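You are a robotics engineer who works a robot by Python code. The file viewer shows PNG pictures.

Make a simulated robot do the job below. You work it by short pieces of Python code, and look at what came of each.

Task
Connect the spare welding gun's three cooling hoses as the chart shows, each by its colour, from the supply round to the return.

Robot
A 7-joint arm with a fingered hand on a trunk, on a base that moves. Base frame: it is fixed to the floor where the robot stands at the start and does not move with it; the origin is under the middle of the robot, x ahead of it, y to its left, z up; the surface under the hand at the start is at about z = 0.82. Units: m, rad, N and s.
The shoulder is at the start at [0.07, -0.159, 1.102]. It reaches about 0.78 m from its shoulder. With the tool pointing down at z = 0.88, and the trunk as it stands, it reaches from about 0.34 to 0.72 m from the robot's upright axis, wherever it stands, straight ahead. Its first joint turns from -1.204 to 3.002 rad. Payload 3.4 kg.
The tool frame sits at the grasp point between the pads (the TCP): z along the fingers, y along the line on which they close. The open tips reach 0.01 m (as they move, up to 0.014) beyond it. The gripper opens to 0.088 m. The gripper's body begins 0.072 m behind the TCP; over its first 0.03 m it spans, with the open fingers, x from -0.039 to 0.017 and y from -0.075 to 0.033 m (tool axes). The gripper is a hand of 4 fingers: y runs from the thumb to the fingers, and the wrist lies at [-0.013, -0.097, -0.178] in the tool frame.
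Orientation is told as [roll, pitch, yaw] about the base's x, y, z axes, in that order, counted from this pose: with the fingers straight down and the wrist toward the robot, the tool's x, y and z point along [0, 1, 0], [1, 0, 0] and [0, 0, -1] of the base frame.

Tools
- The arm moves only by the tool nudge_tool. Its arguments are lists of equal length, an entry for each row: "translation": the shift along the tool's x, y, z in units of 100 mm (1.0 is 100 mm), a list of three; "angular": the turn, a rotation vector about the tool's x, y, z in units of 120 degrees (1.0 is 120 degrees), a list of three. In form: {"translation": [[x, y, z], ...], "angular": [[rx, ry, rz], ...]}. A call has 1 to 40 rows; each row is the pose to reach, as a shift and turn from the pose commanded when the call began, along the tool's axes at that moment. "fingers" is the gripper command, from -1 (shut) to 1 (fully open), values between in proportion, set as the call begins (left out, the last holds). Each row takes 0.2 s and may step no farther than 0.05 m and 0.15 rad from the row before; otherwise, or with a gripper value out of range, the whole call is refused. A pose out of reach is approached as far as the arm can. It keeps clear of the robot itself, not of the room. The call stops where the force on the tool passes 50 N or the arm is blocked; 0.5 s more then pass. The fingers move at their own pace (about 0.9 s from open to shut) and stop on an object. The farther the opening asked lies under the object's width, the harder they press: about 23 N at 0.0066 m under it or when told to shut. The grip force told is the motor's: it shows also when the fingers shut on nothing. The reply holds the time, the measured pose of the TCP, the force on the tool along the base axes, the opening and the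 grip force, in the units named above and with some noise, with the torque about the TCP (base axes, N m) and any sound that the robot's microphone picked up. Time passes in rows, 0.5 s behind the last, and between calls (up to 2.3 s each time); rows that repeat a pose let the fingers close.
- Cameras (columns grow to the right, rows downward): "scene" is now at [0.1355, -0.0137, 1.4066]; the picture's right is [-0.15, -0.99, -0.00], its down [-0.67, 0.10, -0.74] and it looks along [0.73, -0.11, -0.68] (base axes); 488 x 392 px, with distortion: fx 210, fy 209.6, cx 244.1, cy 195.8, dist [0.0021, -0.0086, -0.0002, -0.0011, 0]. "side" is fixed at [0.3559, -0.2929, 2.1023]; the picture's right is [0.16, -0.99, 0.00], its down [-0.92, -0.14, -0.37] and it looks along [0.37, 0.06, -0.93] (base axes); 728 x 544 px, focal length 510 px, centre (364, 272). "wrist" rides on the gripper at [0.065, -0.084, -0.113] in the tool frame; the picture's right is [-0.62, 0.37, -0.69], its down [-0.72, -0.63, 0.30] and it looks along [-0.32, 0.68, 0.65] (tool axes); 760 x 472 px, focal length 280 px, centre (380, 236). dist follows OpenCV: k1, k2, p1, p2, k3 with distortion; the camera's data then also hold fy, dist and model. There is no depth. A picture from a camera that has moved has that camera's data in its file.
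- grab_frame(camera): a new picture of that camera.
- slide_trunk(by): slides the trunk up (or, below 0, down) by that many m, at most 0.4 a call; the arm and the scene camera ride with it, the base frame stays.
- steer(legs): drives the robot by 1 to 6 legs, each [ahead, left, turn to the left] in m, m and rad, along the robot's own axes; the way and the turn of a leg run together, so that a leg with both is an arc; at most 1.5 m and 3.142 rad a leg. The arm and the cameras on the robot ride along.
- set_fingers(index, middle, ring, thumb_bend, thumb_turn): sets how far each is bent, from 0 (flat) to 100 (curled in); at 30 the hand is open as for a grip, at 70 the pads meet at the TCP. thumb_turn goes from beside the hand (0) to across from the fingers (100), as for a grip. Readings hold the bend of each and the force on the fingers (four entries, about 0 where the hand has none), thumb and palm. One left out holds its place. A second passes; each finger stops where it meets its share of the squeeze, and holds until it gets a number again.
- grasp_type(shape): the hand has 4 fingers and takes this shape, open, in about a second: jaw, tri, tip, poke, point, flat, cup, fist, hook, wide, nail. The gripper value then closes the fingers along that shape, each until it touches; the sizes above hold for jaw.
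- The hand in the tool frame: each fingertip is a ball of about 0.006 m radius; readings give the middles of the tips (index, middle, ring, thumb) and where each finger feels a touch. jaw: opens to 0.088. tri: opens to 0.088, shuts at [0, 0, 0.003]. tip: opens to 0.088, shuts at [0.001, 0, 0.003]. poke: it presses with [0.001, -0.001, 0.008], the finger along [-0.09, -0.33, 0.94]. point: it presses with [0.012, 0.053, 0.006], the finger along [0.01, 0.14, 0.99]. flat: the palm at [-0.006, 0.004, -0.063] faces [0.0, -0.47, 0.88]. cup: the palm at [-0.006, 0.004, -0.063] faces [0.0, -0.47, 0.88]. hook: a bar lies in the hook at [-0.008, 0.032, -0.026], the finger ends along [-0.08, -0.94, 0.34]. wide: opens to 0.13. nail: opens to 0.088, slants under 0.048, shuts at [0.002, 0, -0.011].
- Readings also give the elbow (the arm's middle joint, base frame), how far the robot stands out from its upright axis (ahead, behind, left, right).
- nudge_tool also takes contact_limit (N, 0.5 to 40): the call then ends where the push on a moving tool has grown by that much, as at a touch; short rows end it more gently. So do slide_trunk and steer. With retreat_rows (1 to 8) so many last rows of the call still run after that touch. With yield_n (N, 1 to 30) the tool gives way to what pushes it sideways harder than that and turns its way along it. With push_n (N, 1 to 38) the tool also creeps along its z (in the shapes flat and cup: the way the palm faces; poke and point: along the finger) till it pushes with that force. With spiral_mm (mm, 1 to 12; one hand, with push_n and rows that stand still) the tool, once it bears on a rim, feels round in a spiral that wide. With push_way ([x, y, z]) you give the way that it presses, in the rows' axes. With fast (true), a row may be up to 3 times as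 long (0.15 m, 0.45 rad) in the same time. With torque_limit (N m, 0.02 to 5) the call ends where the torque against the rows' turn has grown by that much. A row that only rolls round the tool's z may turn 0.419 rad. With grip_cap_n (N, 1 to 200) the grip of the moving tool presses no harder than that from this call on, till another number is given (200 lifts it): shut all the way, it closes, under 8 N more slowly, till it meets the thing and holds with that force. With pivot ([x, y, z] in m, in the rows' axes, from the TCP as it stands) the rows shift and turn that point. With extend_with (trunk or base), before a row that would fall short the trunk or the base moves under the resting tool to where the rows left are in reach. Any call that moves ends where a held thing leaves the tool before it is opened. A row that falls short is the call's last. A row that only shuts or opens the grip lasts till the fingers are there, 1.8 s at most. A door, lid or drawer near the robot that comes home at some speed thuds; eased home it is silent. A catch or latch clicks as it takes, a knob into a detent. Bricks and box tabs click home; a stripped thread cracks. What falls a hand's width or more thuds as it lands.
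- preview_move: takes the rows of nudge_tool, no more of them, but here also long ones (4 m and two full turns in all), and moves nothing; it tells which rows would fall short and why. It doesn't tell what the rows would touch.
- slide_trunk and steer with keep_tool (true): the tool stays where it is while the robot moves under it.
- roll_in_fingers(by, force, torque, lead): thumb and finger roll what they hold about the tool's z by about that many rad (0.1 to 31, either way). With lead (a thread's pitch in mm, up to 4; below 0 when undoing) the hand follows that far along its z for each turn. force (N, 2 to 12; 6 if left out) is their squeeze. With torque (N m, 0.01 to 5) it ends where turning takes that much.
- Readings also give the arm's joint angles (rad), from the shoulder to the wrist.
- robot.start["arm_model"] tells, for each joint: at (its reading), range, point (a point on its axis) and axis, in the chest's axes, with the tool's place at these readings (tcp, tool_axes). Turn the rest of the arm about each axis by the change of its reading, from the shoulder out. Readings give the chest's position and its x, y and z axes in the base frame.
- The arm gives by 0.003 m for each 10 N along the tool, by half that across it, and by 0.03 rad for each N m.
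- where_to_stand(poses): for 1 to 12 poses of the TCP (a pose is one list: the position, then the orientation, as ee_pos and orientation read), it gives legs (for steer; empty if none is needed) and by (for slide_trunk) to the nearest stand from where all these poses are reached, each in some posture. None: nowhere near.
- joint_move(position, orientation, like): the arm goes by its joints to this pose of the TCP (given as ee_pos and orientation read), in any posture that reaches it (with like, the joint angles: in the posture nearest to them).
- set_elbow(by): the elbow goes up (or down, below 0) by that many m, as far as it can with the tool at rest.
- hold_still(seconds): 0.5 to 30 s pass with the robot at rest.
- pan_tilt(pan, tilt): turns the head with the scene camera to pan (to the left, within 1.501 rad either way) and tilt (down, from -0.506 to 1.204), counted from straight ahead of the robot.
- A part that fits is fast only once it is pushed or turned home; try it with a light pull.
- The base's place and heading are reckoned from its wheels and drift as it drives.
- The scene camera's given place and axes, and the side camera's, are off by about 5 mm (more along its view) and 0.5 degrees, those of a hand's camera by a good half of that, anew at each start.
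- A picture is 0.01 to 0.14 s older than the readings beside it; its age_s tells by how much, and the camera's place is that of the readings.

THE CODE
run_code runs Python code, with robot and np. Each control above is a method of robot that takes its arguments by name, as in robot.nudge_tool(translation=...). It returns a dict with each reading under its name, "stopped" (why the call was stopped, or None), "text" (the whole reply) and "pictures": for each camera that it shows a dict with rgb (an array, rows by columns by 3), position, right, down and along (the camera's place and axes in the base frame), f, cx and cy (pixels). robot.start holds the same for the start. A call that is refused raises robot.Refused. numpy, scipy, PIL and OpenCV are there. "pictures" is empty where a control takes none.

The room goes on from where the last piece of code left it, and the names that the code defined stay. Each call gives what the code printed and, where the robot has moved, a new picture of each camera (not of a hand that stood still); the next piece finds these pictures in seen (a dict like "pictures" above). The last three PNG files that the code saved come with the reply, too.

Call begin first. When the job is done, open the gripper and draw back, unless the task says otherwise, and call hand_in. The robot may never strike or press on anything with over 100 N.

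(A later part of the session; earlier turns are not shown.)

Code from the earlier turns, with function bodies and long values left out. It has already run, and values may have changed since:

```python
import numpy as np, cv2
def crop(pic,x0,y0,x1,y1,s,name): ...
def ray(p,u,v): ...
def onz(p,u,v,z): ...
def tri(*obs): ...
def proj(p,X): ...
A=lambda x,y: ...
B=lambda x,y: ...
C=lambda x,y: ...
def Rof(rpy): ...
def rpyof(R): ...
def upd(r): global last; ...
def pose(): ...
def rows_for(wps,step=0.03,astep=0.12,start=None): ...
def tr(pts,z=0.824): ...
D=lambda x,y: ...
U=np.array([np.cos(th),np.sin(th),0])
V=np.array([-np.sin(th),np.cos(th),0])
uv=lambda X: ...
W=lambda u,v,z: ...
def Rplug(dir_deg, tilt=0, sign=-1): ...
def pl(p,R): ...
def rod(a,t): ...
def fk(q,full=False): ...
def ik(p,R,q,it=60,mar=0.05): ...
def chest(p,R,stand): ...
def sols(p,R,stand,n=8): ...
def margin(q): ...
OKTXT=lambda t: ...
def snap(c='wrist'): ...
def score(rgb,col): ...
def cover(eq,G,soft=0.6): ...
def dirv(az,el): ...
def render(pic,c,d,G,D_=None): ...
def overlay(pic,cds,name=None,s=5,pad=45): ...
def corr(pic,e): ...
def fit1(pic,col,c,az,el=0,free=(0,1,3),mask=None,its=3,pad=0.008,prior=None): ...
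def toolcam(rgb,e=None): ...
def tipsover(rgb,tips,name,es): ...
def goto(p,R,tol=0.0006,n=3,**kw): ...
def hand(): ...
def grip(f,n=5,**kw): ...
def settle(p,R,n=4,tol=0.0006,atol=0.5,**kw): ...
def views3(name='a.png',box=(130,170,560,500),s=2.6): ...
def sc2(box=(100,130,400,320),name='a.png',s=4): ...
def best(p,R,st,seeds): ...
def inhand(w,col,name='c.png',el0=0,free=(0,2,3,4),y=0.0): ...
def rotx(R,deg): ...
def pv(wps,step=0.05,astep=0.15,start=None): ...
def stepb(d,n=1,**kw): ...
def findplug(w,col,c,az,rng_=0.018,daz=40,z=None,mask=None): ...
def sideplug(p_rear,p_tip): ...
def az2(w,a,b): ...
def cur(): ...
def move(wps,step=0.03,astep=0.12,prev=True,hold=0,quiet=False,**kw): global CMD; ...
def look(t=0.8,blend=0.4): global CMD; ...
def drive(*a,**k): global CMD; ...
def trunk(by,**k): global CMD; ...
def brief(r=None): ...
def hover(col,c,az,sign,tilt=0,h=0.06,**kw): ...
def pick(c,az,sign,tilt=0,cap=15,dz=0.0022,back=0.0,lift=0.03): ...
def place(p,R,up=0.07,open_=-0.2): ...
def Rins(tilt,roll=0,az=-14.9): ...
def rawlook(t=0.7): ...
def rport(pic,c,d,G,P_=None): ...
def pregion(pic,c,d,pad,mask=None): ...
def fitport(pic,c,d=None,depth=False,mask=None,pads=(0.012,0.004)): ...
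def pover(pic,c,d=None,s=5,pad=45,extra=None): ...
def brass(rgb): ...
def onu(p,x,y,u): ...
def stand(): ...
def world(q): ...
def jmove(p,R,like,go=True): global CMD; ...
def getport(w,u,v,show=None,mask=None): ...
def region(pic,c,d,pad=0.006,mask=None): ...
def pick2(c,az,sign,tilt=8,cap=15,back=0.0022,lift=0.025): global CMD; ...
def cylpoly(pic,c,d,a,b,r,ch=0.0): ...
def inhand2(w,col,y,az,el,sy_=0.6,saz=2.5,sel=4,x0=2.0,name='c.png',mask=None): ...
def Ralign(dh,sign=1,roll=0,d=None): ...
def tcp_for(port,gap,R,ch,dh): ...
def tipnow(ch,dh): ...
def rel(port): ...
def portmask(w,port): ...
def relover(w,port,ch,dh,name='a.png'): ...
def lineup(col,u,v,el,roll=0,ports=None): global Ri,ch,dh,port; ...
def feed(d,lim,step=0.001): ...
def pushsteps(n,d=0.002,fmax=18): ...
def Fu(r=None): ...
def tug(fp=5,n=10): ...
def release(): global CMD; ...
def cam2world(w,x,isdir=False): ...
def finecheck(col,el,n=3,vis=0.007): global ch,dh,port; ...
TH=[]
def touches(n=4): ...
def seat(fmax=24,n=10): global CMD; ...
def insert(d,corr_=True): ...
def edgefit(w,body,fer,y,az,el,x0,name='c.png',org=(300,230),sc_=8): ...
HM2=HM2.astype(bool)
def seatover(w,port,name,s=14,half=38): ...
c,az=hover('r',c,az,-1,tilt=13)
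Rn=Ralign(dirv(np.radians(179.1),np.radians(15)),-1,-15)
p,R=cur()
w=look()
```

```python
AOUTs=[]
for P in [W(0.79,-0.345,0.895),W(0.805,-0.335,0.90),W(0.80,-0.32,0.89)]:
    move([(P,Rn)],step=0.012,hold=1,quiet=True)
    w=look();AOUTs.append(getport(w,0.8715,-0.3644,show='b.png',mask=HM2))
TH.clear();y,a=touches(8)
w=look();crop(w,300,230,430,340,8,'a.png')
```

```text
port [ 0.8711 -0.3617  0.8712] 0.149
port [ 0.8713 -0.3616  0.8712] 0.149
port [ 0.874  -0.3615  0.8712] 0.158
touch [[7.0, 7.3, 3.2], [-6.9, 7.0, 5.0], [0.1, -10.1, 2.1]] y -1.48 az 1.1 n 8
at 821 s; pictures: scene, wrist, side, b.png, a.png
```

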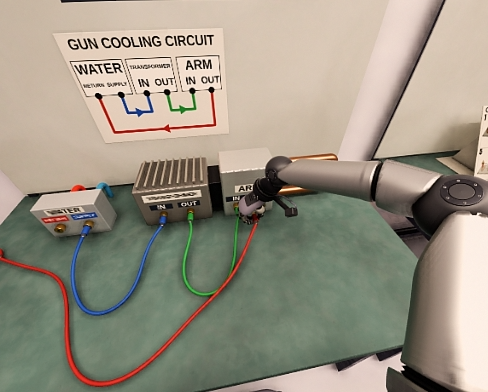

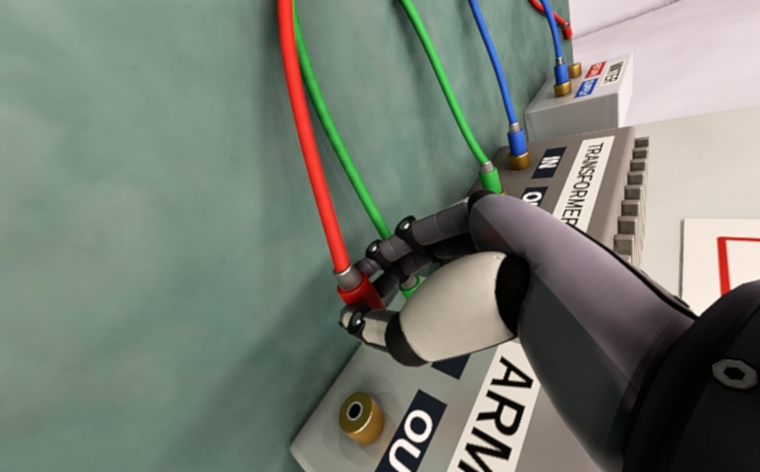

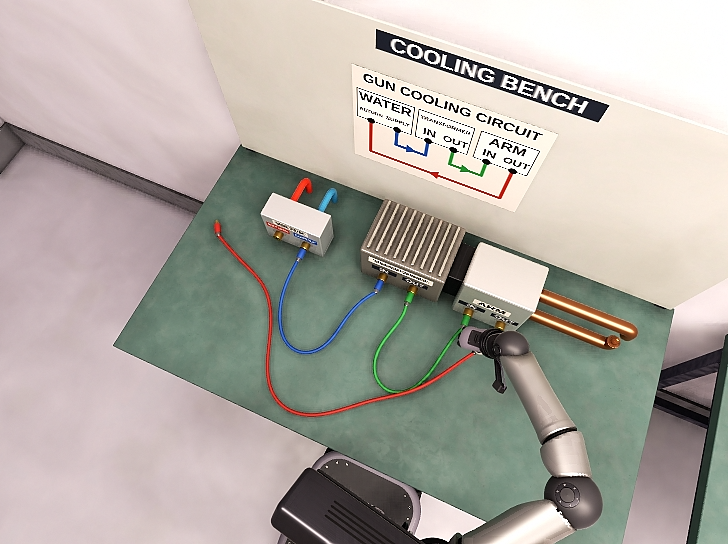

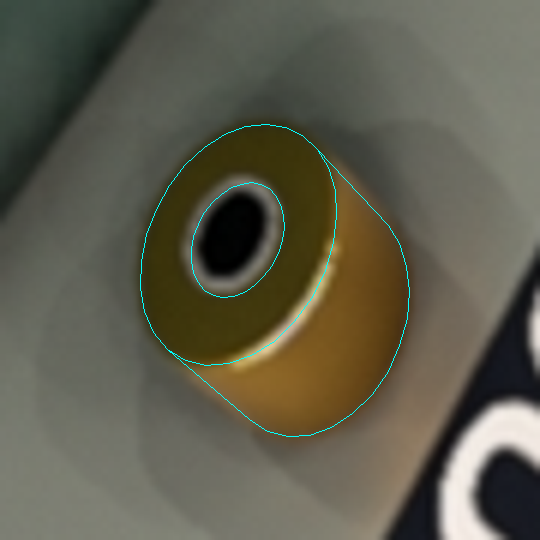

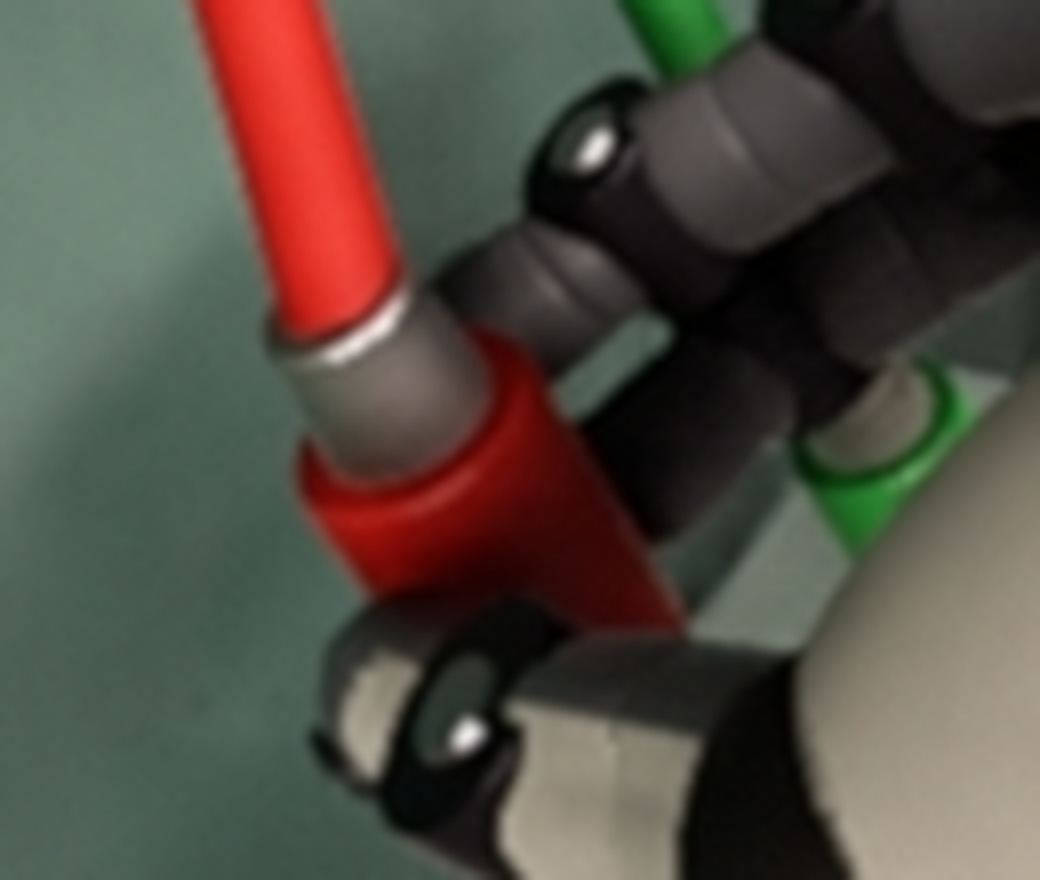

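```python
body=[(298,470),(306,510),(336,550),(366,592),(545,378),(580,428),(620,487),(655,547),(686,615),(500,335),(303,440)]
fer=[(266,338),(279,372),(305,425),(425,283),(455,316),(480,350),(275,315)]
cr,dr=edgefit(w,body,fer,-1.5,180,15,-1)
# same fit with the hand-picked points of the green plug that went in, for comparison
bg=[(288,455),(300,490),(335,540),(368,580),(545,370),(580,425),(660,550),(690,605),(490,310),(292,420)]
fg=[(252,312),(270,355),(300,415),(400,262),(430,292),(460,322),(258,292)]
cg,dg=edgefit(w,bg,fg,-0.5,179.1,15,-0.5,name='b.png')
```

```text
[ -2.8  -1.5   2.8 179.9  16.1   8.6   5.5] sd [0.3 0.3 0.5 0.9 1.  0.1 0.1] tip [-28.7  -1.5  10.2] res [-0.3  0.2 -0.2 -0.3 -0.9  0.4  1.5  1.2 -1.5 -1.3  1.  -0.1 -1.   0.8 -1.2  0.4  1.1  0.2  0.  -0.1  0.1 -0.5  0.4]
[ -1.2  -0.5   2.9 178.9  14.8   8.5   5.3] sd [0.3 0.3 0.4 0.9 1.  0.1 0.1] tip [-27.3   0.    9.8] res [-0.7 -0.3  0.4 -0.3  0.6  0.4  0.  -0.4 -0.6  0.5 -0.2 -1.1  1.3 -1.9 -0.2  1.6  0.5  0.1 -0.2 -0.  -0.9 -0.1]
at 821 s; pictures: c.png, b.png
```

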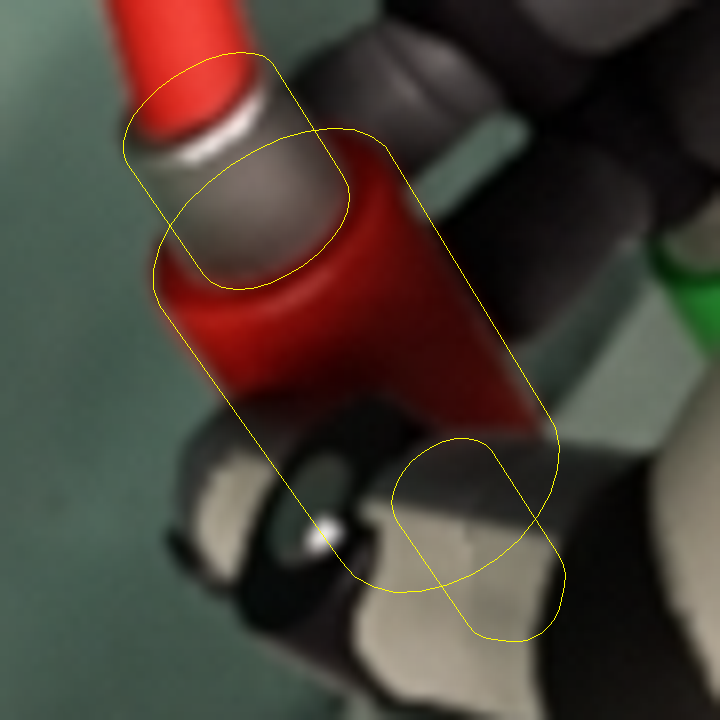

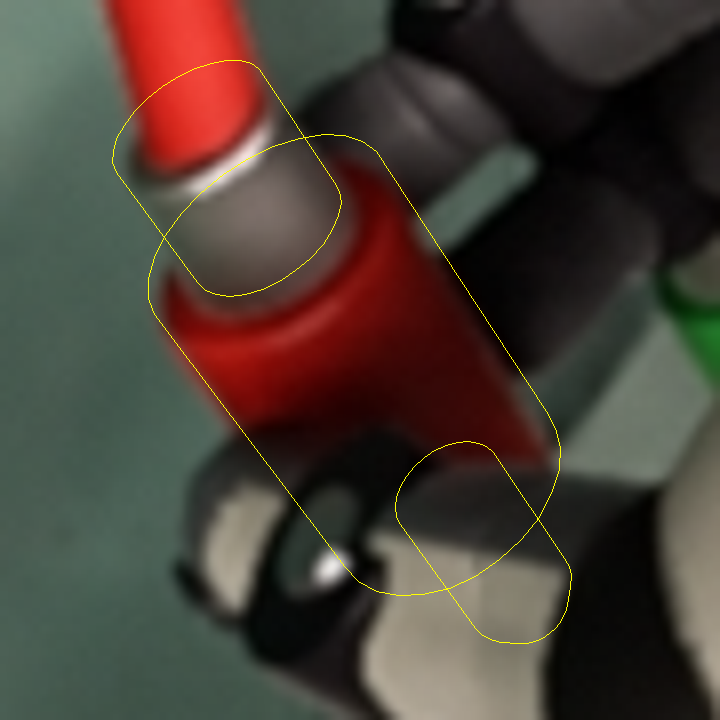

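```python
ch=cr+np.array([0.0007,0,-0.0005]);dh=dirv(np.radians(179.9),np.radians(16.0))
port=np.mean(AOUTs,0)+0.0007*V+[0,0,0.0004]
Ri=Ralign(dh,-1,-15)
print(pv([(tcp_for(port,0.025,Ri,ch,dh),Ri),(tcp_for(port,-0.016,Ri,ch,dh),Ri)],start=cur()))
move([(tcp_for(port,0.04,Ri,ch,dh)+[0,0,0.008],Ri),(tcp_for(port,0.022,Ri,ch,dh),Ri)],step=0.008,contact_limit=4,hold=1)
w=look();print(rel(port))
move([(tcp_for(port,0.007,Ri,ch,dh),Ri)],step=0.003,contact_limit=4,hold=2)
w=look(0.8,0);print(rel(port));relover(w,port,ch,dh)
```

```text
2 every row is in reach
True
t 824.1 uvz [ 0.8221 -0.3587  0.8721] rpy [-15.8  14.9  75. ] F [-0.8  0.1  0. ] T [0.01, 0.01, -0.02] w 0.0114 g 9.3 stop None
[-20.5   0.5  -0.5]
t 826.5 uvz [ 0.8366 -0.3589  0.8734] rpy [-16.1  14.9  74.9] F [-0.1  0.3 -0.2] T [0.01, -0.02, -0.04] w 0.0114 g 8.8 stop None
[-5.9 -0.   0.8]
at 827 s; pictures: scene, wrist, side, a.png
```

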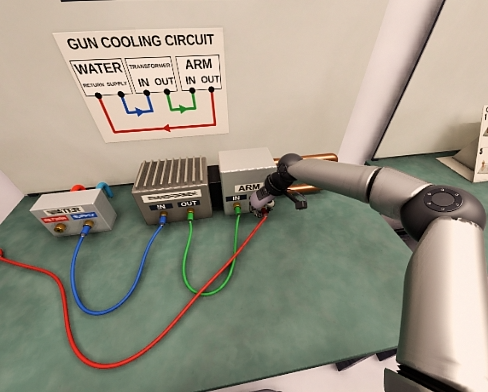

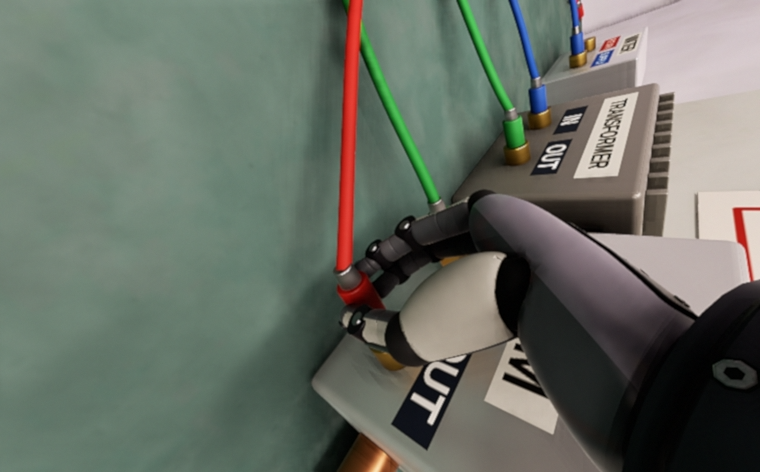

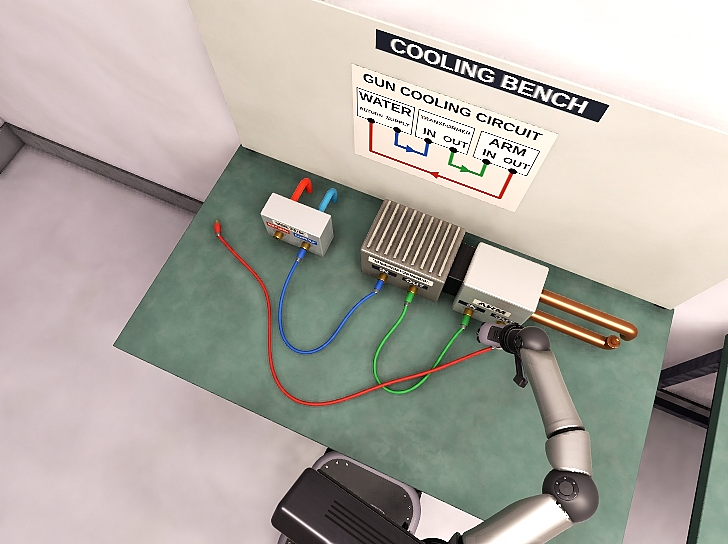

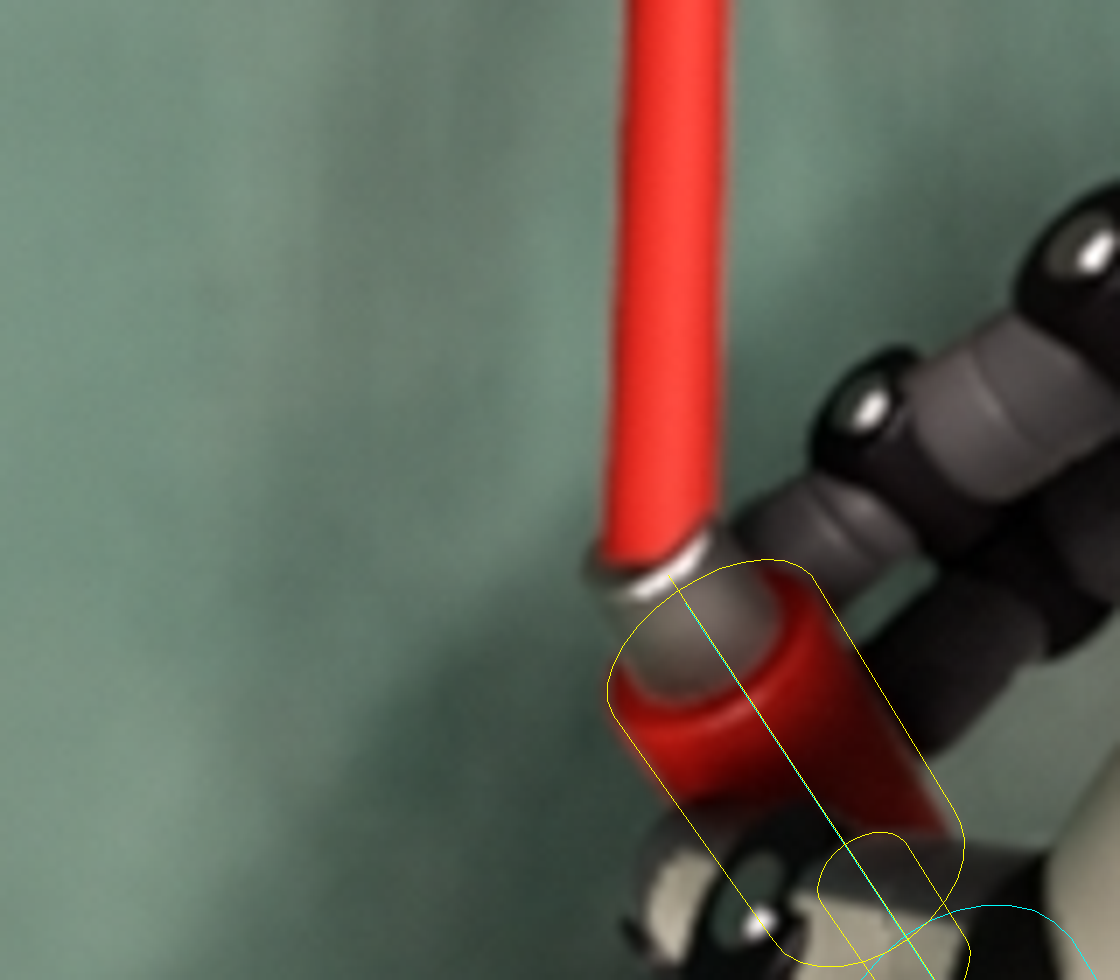

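```python
r=feed(0.015,5)
w=look(0.5,0);relover(w,port,ch,dh);hand()
```

```text
t 830.8 uvz [ 0.847  -0.3585  0.872 ] rpy [-16.2  14.9  74.9] F [-2.3  0.3 -0.2] T [-0.04, 0.02, 0.04] w 0.0112 g 14.0 stop stopped in row 15: the force on the tool changed by as much as was asked; the commanded pose now lies on the row's line, as far along as the tool got
  rel [ 4.4  0.5 -0.5] F [-2.4  0.3  0.3] []
tips [[0.0066, 0.011, 0.005], [-0.0066, 0.0095, 0.0032], [-0.0204, -0.0043, -0.055], [0.0, -0.0135, 0.0022]] ff [6.6, 5.9, 0.0, 0.0, 12.4, 0.1] touch [[0.0073, 0.0072, 0.003], [-0.0071, 0.007, 0.0036], None, [-0.0001, -0.0095, 0.0033]] q [1.976, 0.627, 0.909, 1.314, -0.841, -0.897, -1.326]
at 832 s; pictures: scene, wrist, side, a.png
```

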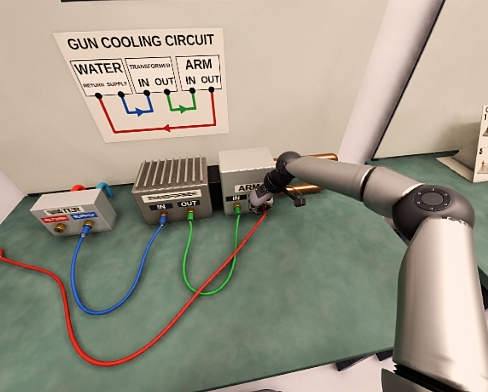

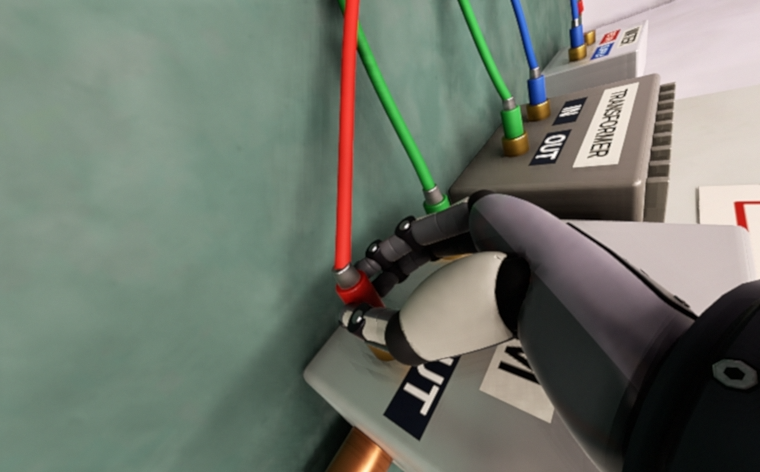

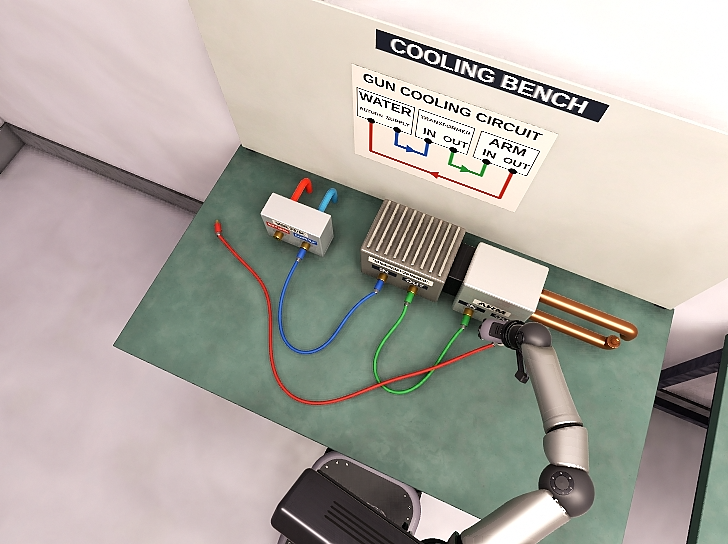

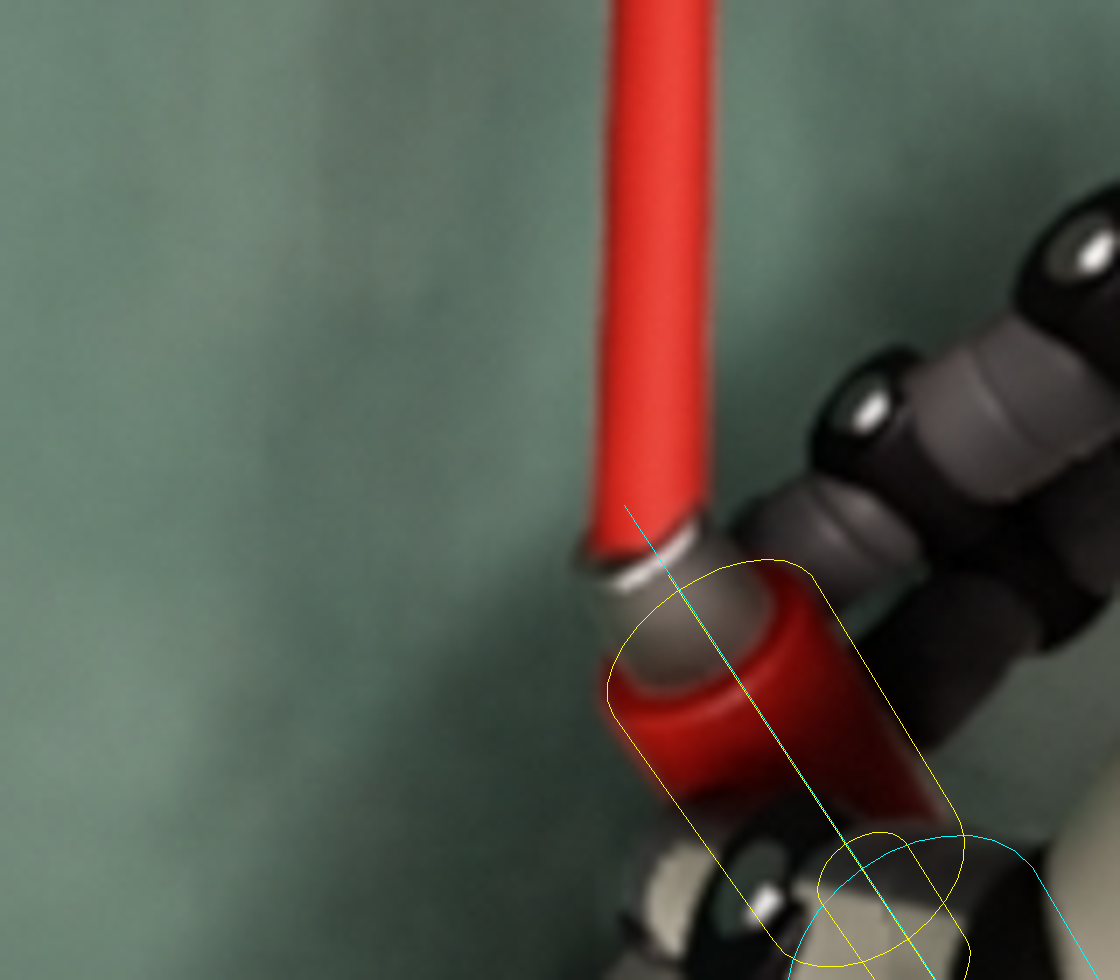

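```python
ok=seat(fmax=19,n=11);print(ok)
w=look(0.5,0);relover(w,port,ch,dh)
```

```text
0 rel [4.6 0.1 1.1] F [-5.8  1.1  0. ] T [0.01, 0.01, 0.0] w 0.0103 g 13.1 None None
1 rel [ 7.4 -0.4  1.2] F [-3.7 -1.5  1.3] T [0.01, -0.04, -0.08] w 0.0084 g 21.6 None None
2 rel [ 7.8 -0.   1.3] F [-5.8 -2.   1.6] T [-0.01, -0.03, -0.06] w 0.0084 g 21.6 None None
3 rel [ 8.9 -0.2  1.9] F [-7.6 -1.2  1.9] T [0.02, 0.02, -0.07] w 0.0084 g 22.1 None None
4 rel [9.2 0.7 0.5] F [-9.9 -1.   1.3] T [-0.01, 0.0, -0.06] w 0.0084 g 22.0 None None
5 rel [9.6 0.8 1.9] F [-11.9  -0.8   0.8] T [0.01, 0.0, -0.04] w 0.0085 g 22.1 None None
6 rel [10.7  1.2  3. ] F [-14.1   0.2   0.7] T [-0.03, 0.05, -0.03] w 0.0085 g 22.3 None None
7 rel [12.4  0.2  1.7] F [-16.4   0.3   1. ] T [0.0, 0.08, -0.02] w 0.0084 g 22.3 None None
8 rel [14.8  1.   0.7] F [-13.8  -0.5   1.5] T [0.0, 0.04, 0.04] w 0.0085 g 21.4 None snap
tips [[0.0098, 0.0109, 0.0047], [-0.0072, 0.0102, 0.0031], [-0.0204, -0.0043, -0.055], [0.0027, -0.0133, 0.002]] ff [12.0, 11.6, 0.0, 0.0, 21.4, 0.1] touch [[0.0101, 0.0083, 0.0029], [-0.0071, 0.0073, 0.0049], None, [0.0034, -0.009, 0.0024]] q [1.936, 0.579, 0.932, 1.206, -0.808, -0.939, -1.372]
True
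at 839 s; pictures: scene, wrist, side, a.png
```

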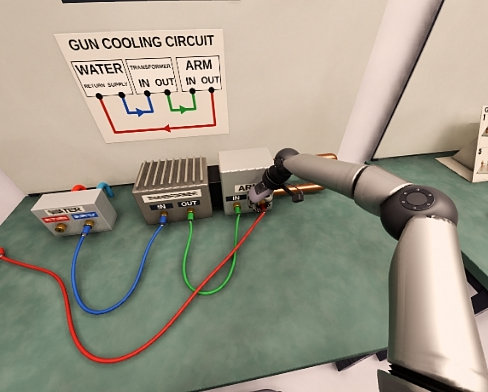

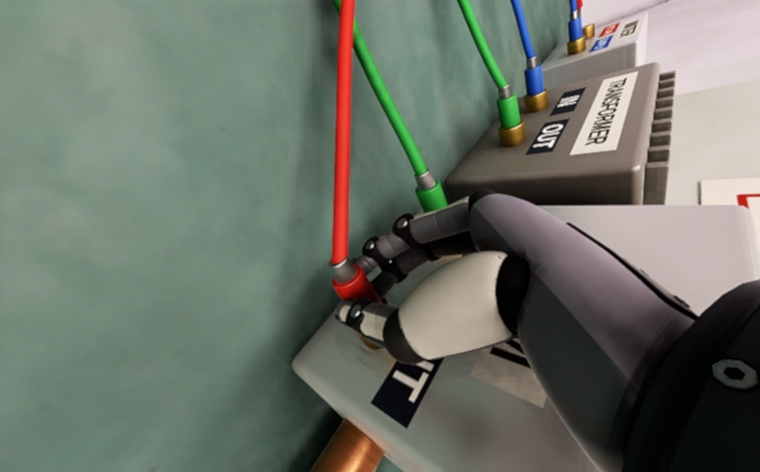

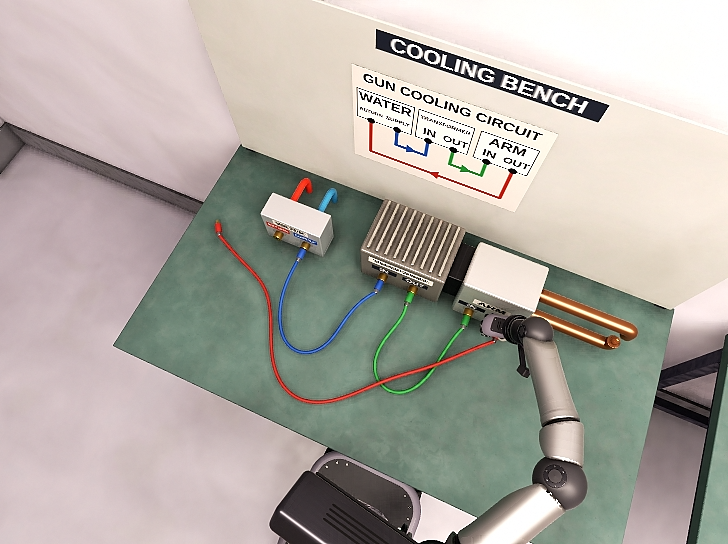

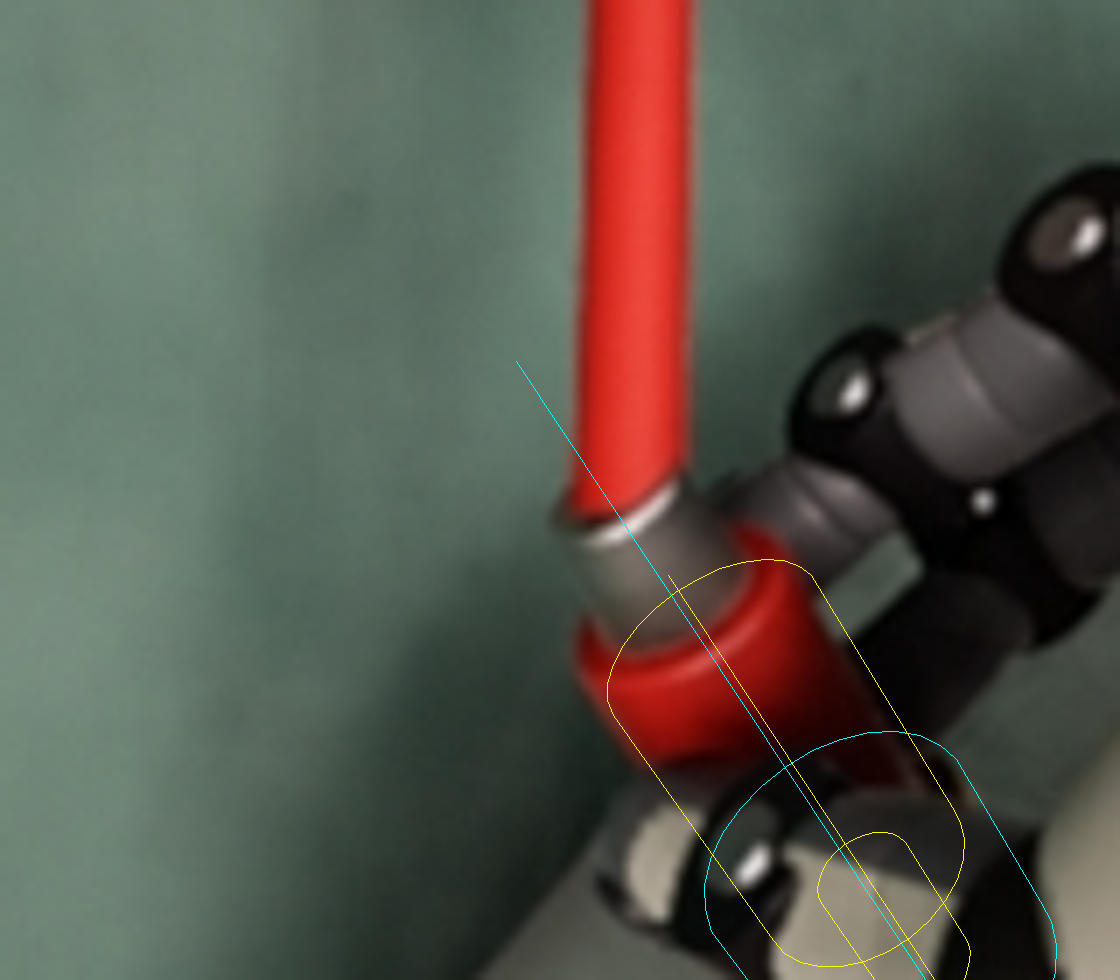

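```python
ok=tug(fp=5,n=14);print(ok)
if ok:
    release()
    move([(W(0.81,-0.43,0.92),Ri),(W(0.84,-0.53,0.895),Ri),(W(0.855,-0.535,0.895),Ri)],step=0.012,contact_limit=4,hold=1)
    w=look();pa=getport(w,0.872,-0.3616);seatover(w,pa,'a.png')
```

```text
pull 0 [14.8  0.7  1. ] [-12.   -0.2   2.2] None None
 pull 1 [14.4  0.4  1.2] [-10.2  -0.5   1.3] None None
 pull 2 [14.1 -1.4  1.4] [-8.   0.6  0.7] None None
 pull 3 [13.6 -1.6  1.5] [-5.6  0.1  1.2] None None
 pull 4 [13.6 -0.2  1.1] [-2.8 -0.2  2.5] None None
 pull 5 [13.3 -0.4  1. ] [-0.9 -0.7  2.8] None None
 pull 6 [12.  -0.8  0.8] [ 1.1 -0.9  2.3] None None
 pull 7 [13.6 -0.9  1.1] [ 4.6 -0.6  2.4] None None
 pull 8 [13.2 -0.9  1.2] [ 7.1 -1.5  2.3] None None
 rest [ 4.6 -0.1  1.6]
True
t 849.3 uvz [ 0.8542 -0.3586  0.8747] rpy [-16.4  14.7  74.7] F [0.1 0.6 0. ] T [0.02, -0.02, 0.0] w 0.033 g 0.1 stop None
t 852.4 uvz [ 0.8041 -0.3589  0.9126] rpy [-15.8  15.2  74.9] F [ 0.1 -0.3  0.3] T [0.03, 0.01, -0.01] w 0.033 g 0.2 stop None
t 860.7 uvz [ 0.8542 -0.5343  0.895 ] rpy [-15.6  15.1  75. ] F [ 0.1 -0.3 -0.1] T [0.03, -0.02, 0.01] w 0.033 g 0.0 stop None
port [ 0.8721 -0.3587  0.8712] 0.231
at 862 s; pictures: scene, wrist, side, a.png
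```

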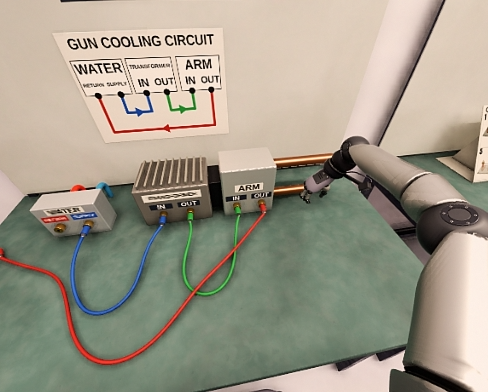

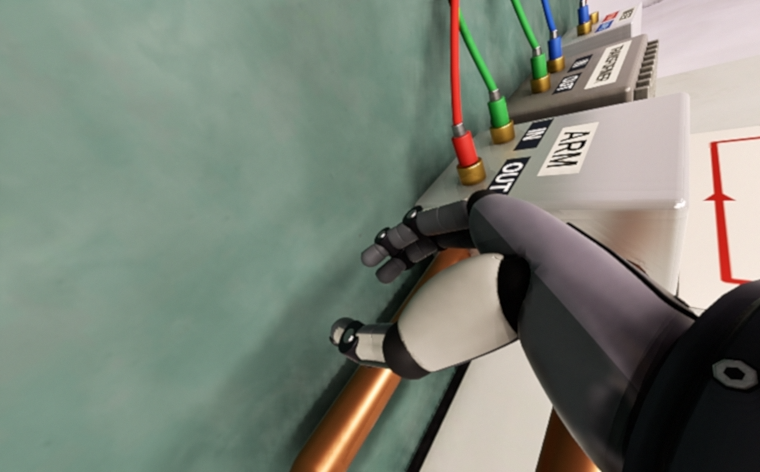

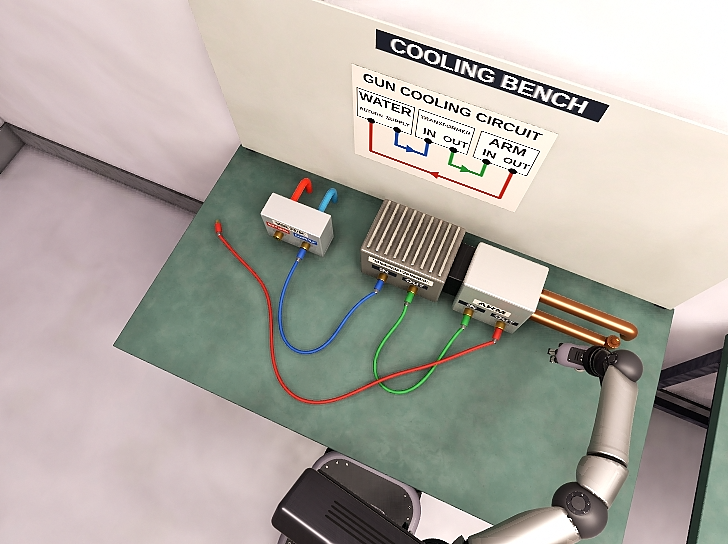

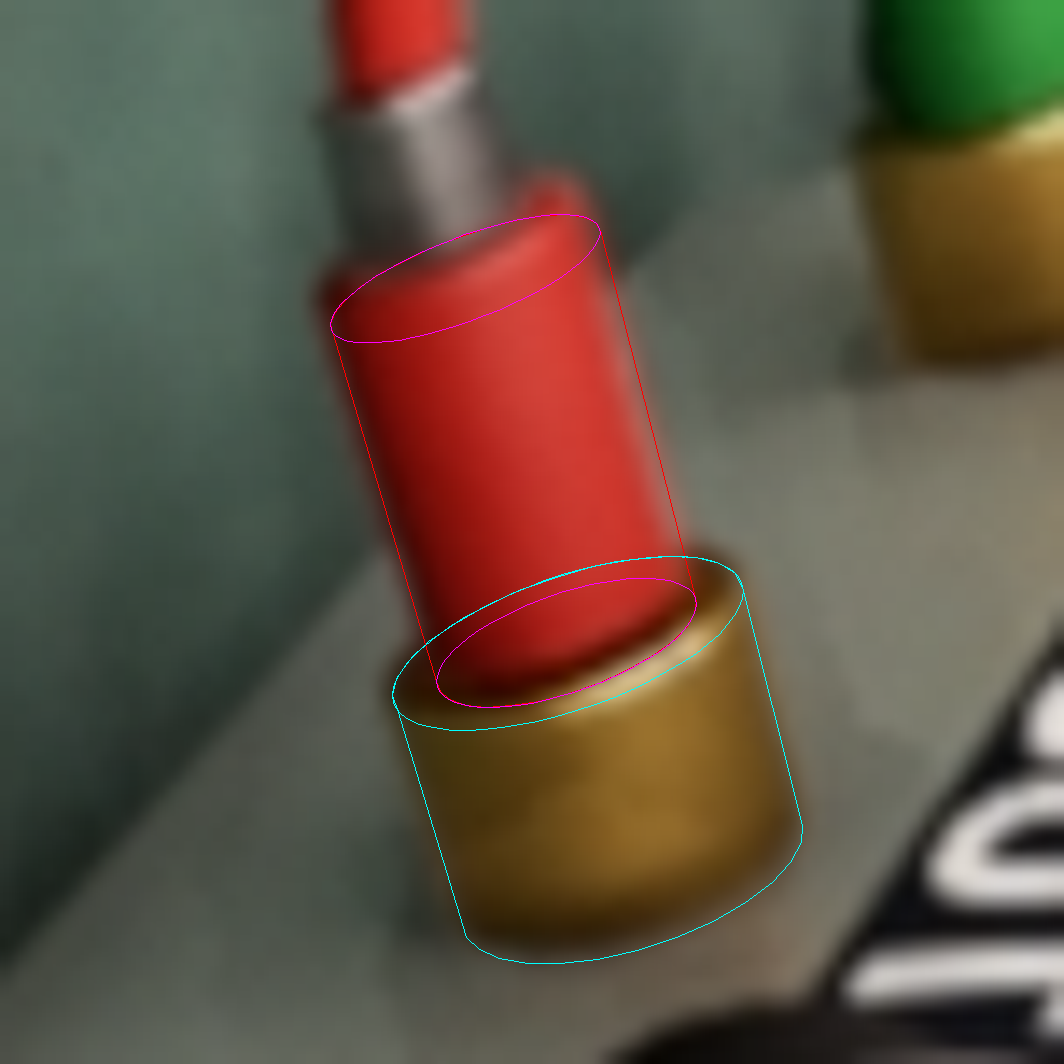

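```python
R=Ri
move([(W(0.81,-0.53,0.92),R),(W(0.80,-0.359,0.915),R)],step=0.02,hold=1,quiet=True)
pg=tcp_for(port,-0.009,Ri,ch,dh)+[0,0,0.0008];print(uv(pg))
move([(pg-0.012*U+[0,0,0.016],R),(pg,R)],step=0.005,contact_limit=4,hold=2)
CMD=None
grip(-1,5,grip_cap_n=14);hand();print(rel(port))
ok=seat(fmax=16,n=9)
for i in range(10):
    r=stepb(-0.002*U,2);f=Fu(r)
    if f[0]>-4: break
print(i,f,r.get('heard'))
release()
move([(W(0.81,-0.43,0.92),Ri),(W(0.84,-0.53,0.895),Ri),(W(0.855,-0.535,0.895),Ri)],step=0.012,contact_limit=4,hold=1)
w=look();pa=getport(w,0.872,-0.3616);seatover(w,pa,'a.png')
```

```text
[ 0.8515 -0.359   0.8736]
t 867.7 uvz [ 0.8506 -0.3592  0.8718] rpy [-15.7  15.   75.5] F [ 0.3  0.1 -0.2] T [-0.03, -0.02, -0.01] w 0.033 g 0.1 stop None
t 870.2 uvz [ 0.8505 -0.3593  0.8718] rpy [-15.7  15.1  75.3] F [-0.1  0.3  0.1] T [0.01, -0.01, 0.01] w 0.0136 g 14.0 stop None
tips [[0.0066, 0.0106, 0.0028], [-0.0072, 0.0115, 0.0028], [-0.0212, -0.0056, -0.0544], [0.0006, -0.0137, 0.0022]] ff [5.7, 5.6, 0.0, 0.0, 11.1, 0.0] touch [[0.0069, 0.0073, 0.0029], [-0.0064, 0.0072, 0.0048], None, [0.0002, -0.0092, 0.0022]] q [1.972, 0.602, 0.89, 1.274, -0.799, -0.908, -1.365]
[ 8.  -0.1 -1.1]
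0 rel [ 8.5 -0.1 -1. ] F [-3.1  0.5  0.4] T [0.0, -0.02, -0.01] w 0.0135 g 13.9 None None
1 rel [ 9.1 -0.1 -1.4] F [-5.4 -0.6  0.5] T [0.02, -0.01, -0.02] w 0.0118 g 22.2 None None
2 rel [ 9.4 -0.3 -0. ] F [-9.3 -0.2  0.4] T [0.02, 0.01, -0.01] w 0.0116 g 21.5 None None
3 rel [11.1 -0.2  0.4] F [-11.3   0.5   0. ] T [0.02, 0.06, -0.02] w 0.0116 g 22.3 None None
4 rel [11.8 -0.3 -0.5] F [-14.1   0.5   0.4] T [0.02, 0.05, 0.04] w 0.0121 g 22.8 None None
5 rel [13.  -0.3  0.4] F [-17.6  -1.2   0.5] T [-0.01, 0.1, 0.13] w 0.0121 g 21.8 None None
tips [[0.0066, 0.0106, 0.0028], [-0.0081, 0.0097, 0.0031], [-0.0205, -0.0046, -0.0547], [0.0034, -0.0118, 0.0026]] ff [9.9, 10.1, 0.0, 0.0, 21.0, 0.0] touch [[0.0065, 0.0083, 0.0033], [-0.0075, 0.0071, 0.0031], None, [0.0031, -0.0096, 0.0025]] q [1.95, 0.571, 0.901, 1.208, -0.782, -0.934, -1.382]
3 [-3.2139  0.8005  2.3   ] None
t 879.0 uvz [ 0.855  -0.3597  0.8724] rpy [-15.9  15.1  74.9] F [-0.7  0.1  0.6] T [0.04, 0.03, 0.01] w 0.0323 g 0.1 stop None
t 882.2 uvz [ 0.8054 -0.36    0.9109] rpy [-15.9  15.1  74.9] F [0.1 0.2 0.8] T [0.05, 0.01, 0.02] w 0.0323 g 0.1 stop None
t 890.5 uvz [ 0.8563 -0.5352  0.896 ] rpy [-15.9  15.1  74.9] F [ 1.2  0.2 -0.2] T [-0.02, -0.02, -0.03] w 0.0323 g 0.0 stop None
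port [ 0.8717 -0.3604  0.8712] 0.233
at 891 s; pictures: scene, wrist, side, a.png
```

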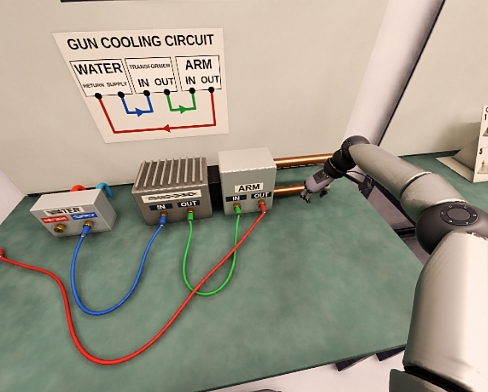

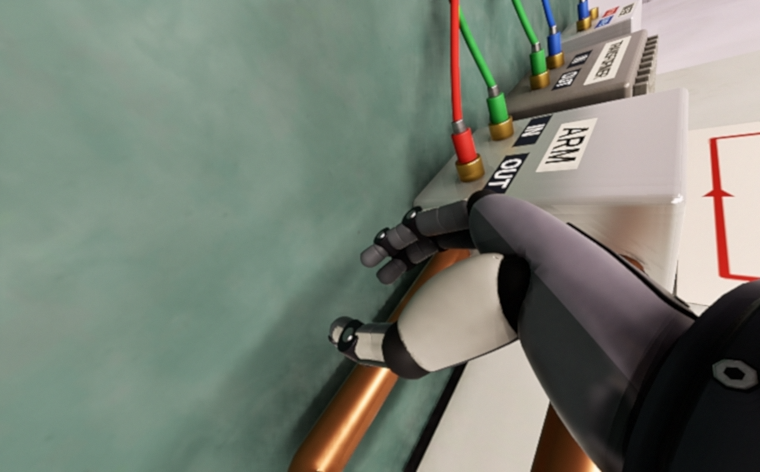

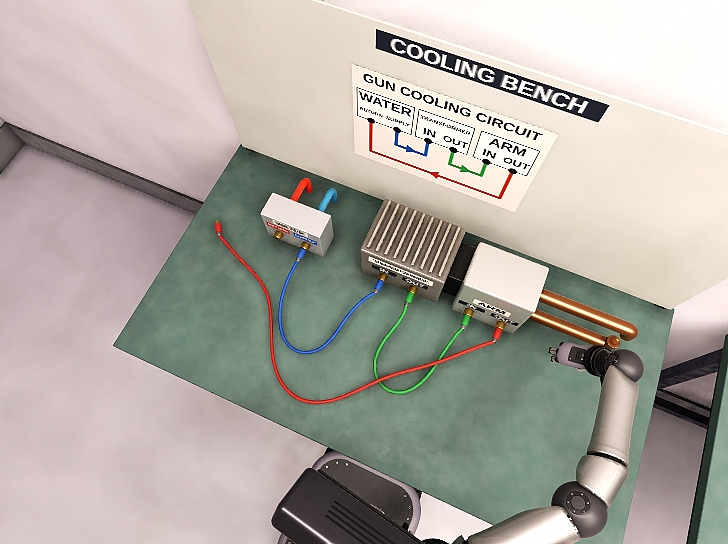

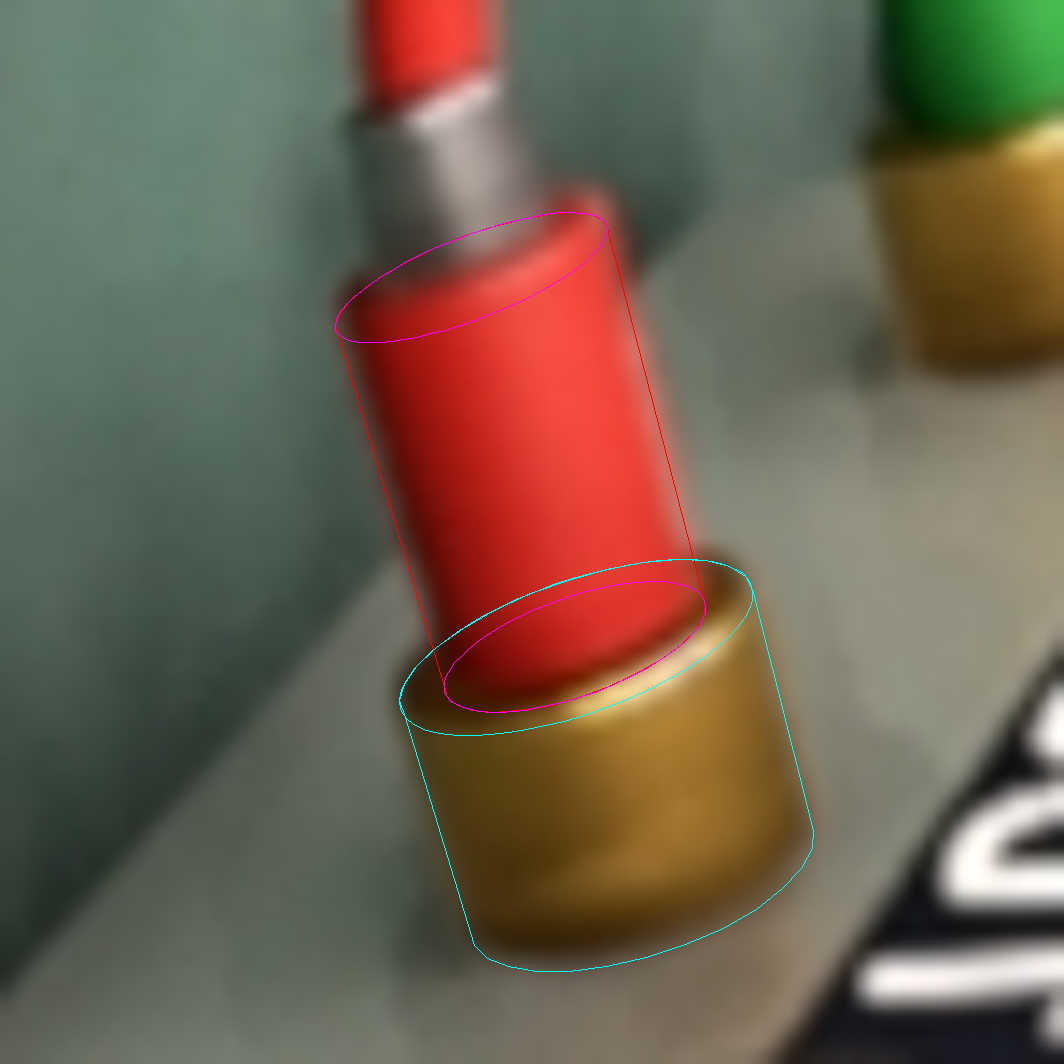

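```python
move([(W(0.80,-0.52,0.93),Ri),(W(0.74,-0.32,1.0),Ri)],step=0.025,hold=1)
drive(0.19,-0.15)
drive(0.19,0.46)
drive(0.21,0.46)
print(uv(cur()[0]))
s=snap('side');crop(s,180,195,270,265,10,'a.png')
```

```text
t 894.2 uvz [ 0.7396 -0.3225  0.9991] rpy [-15.8  15.2  75.4] F [0.1 0.5 0. ] T [-0.01, 0.01, 0.02] w 0.0323 g 0.1 stop None
robot [ 0.1891 -0.1468] -15.01149423242757 None
robot [0.1949 0.4675] -14.896902673401405 None
robot [0.2092 0.4602] -14.896902673401405 None
[0.6997 0.3547 0.9997]
at 902 s; pictures: scene, wrist, side, a.png
```

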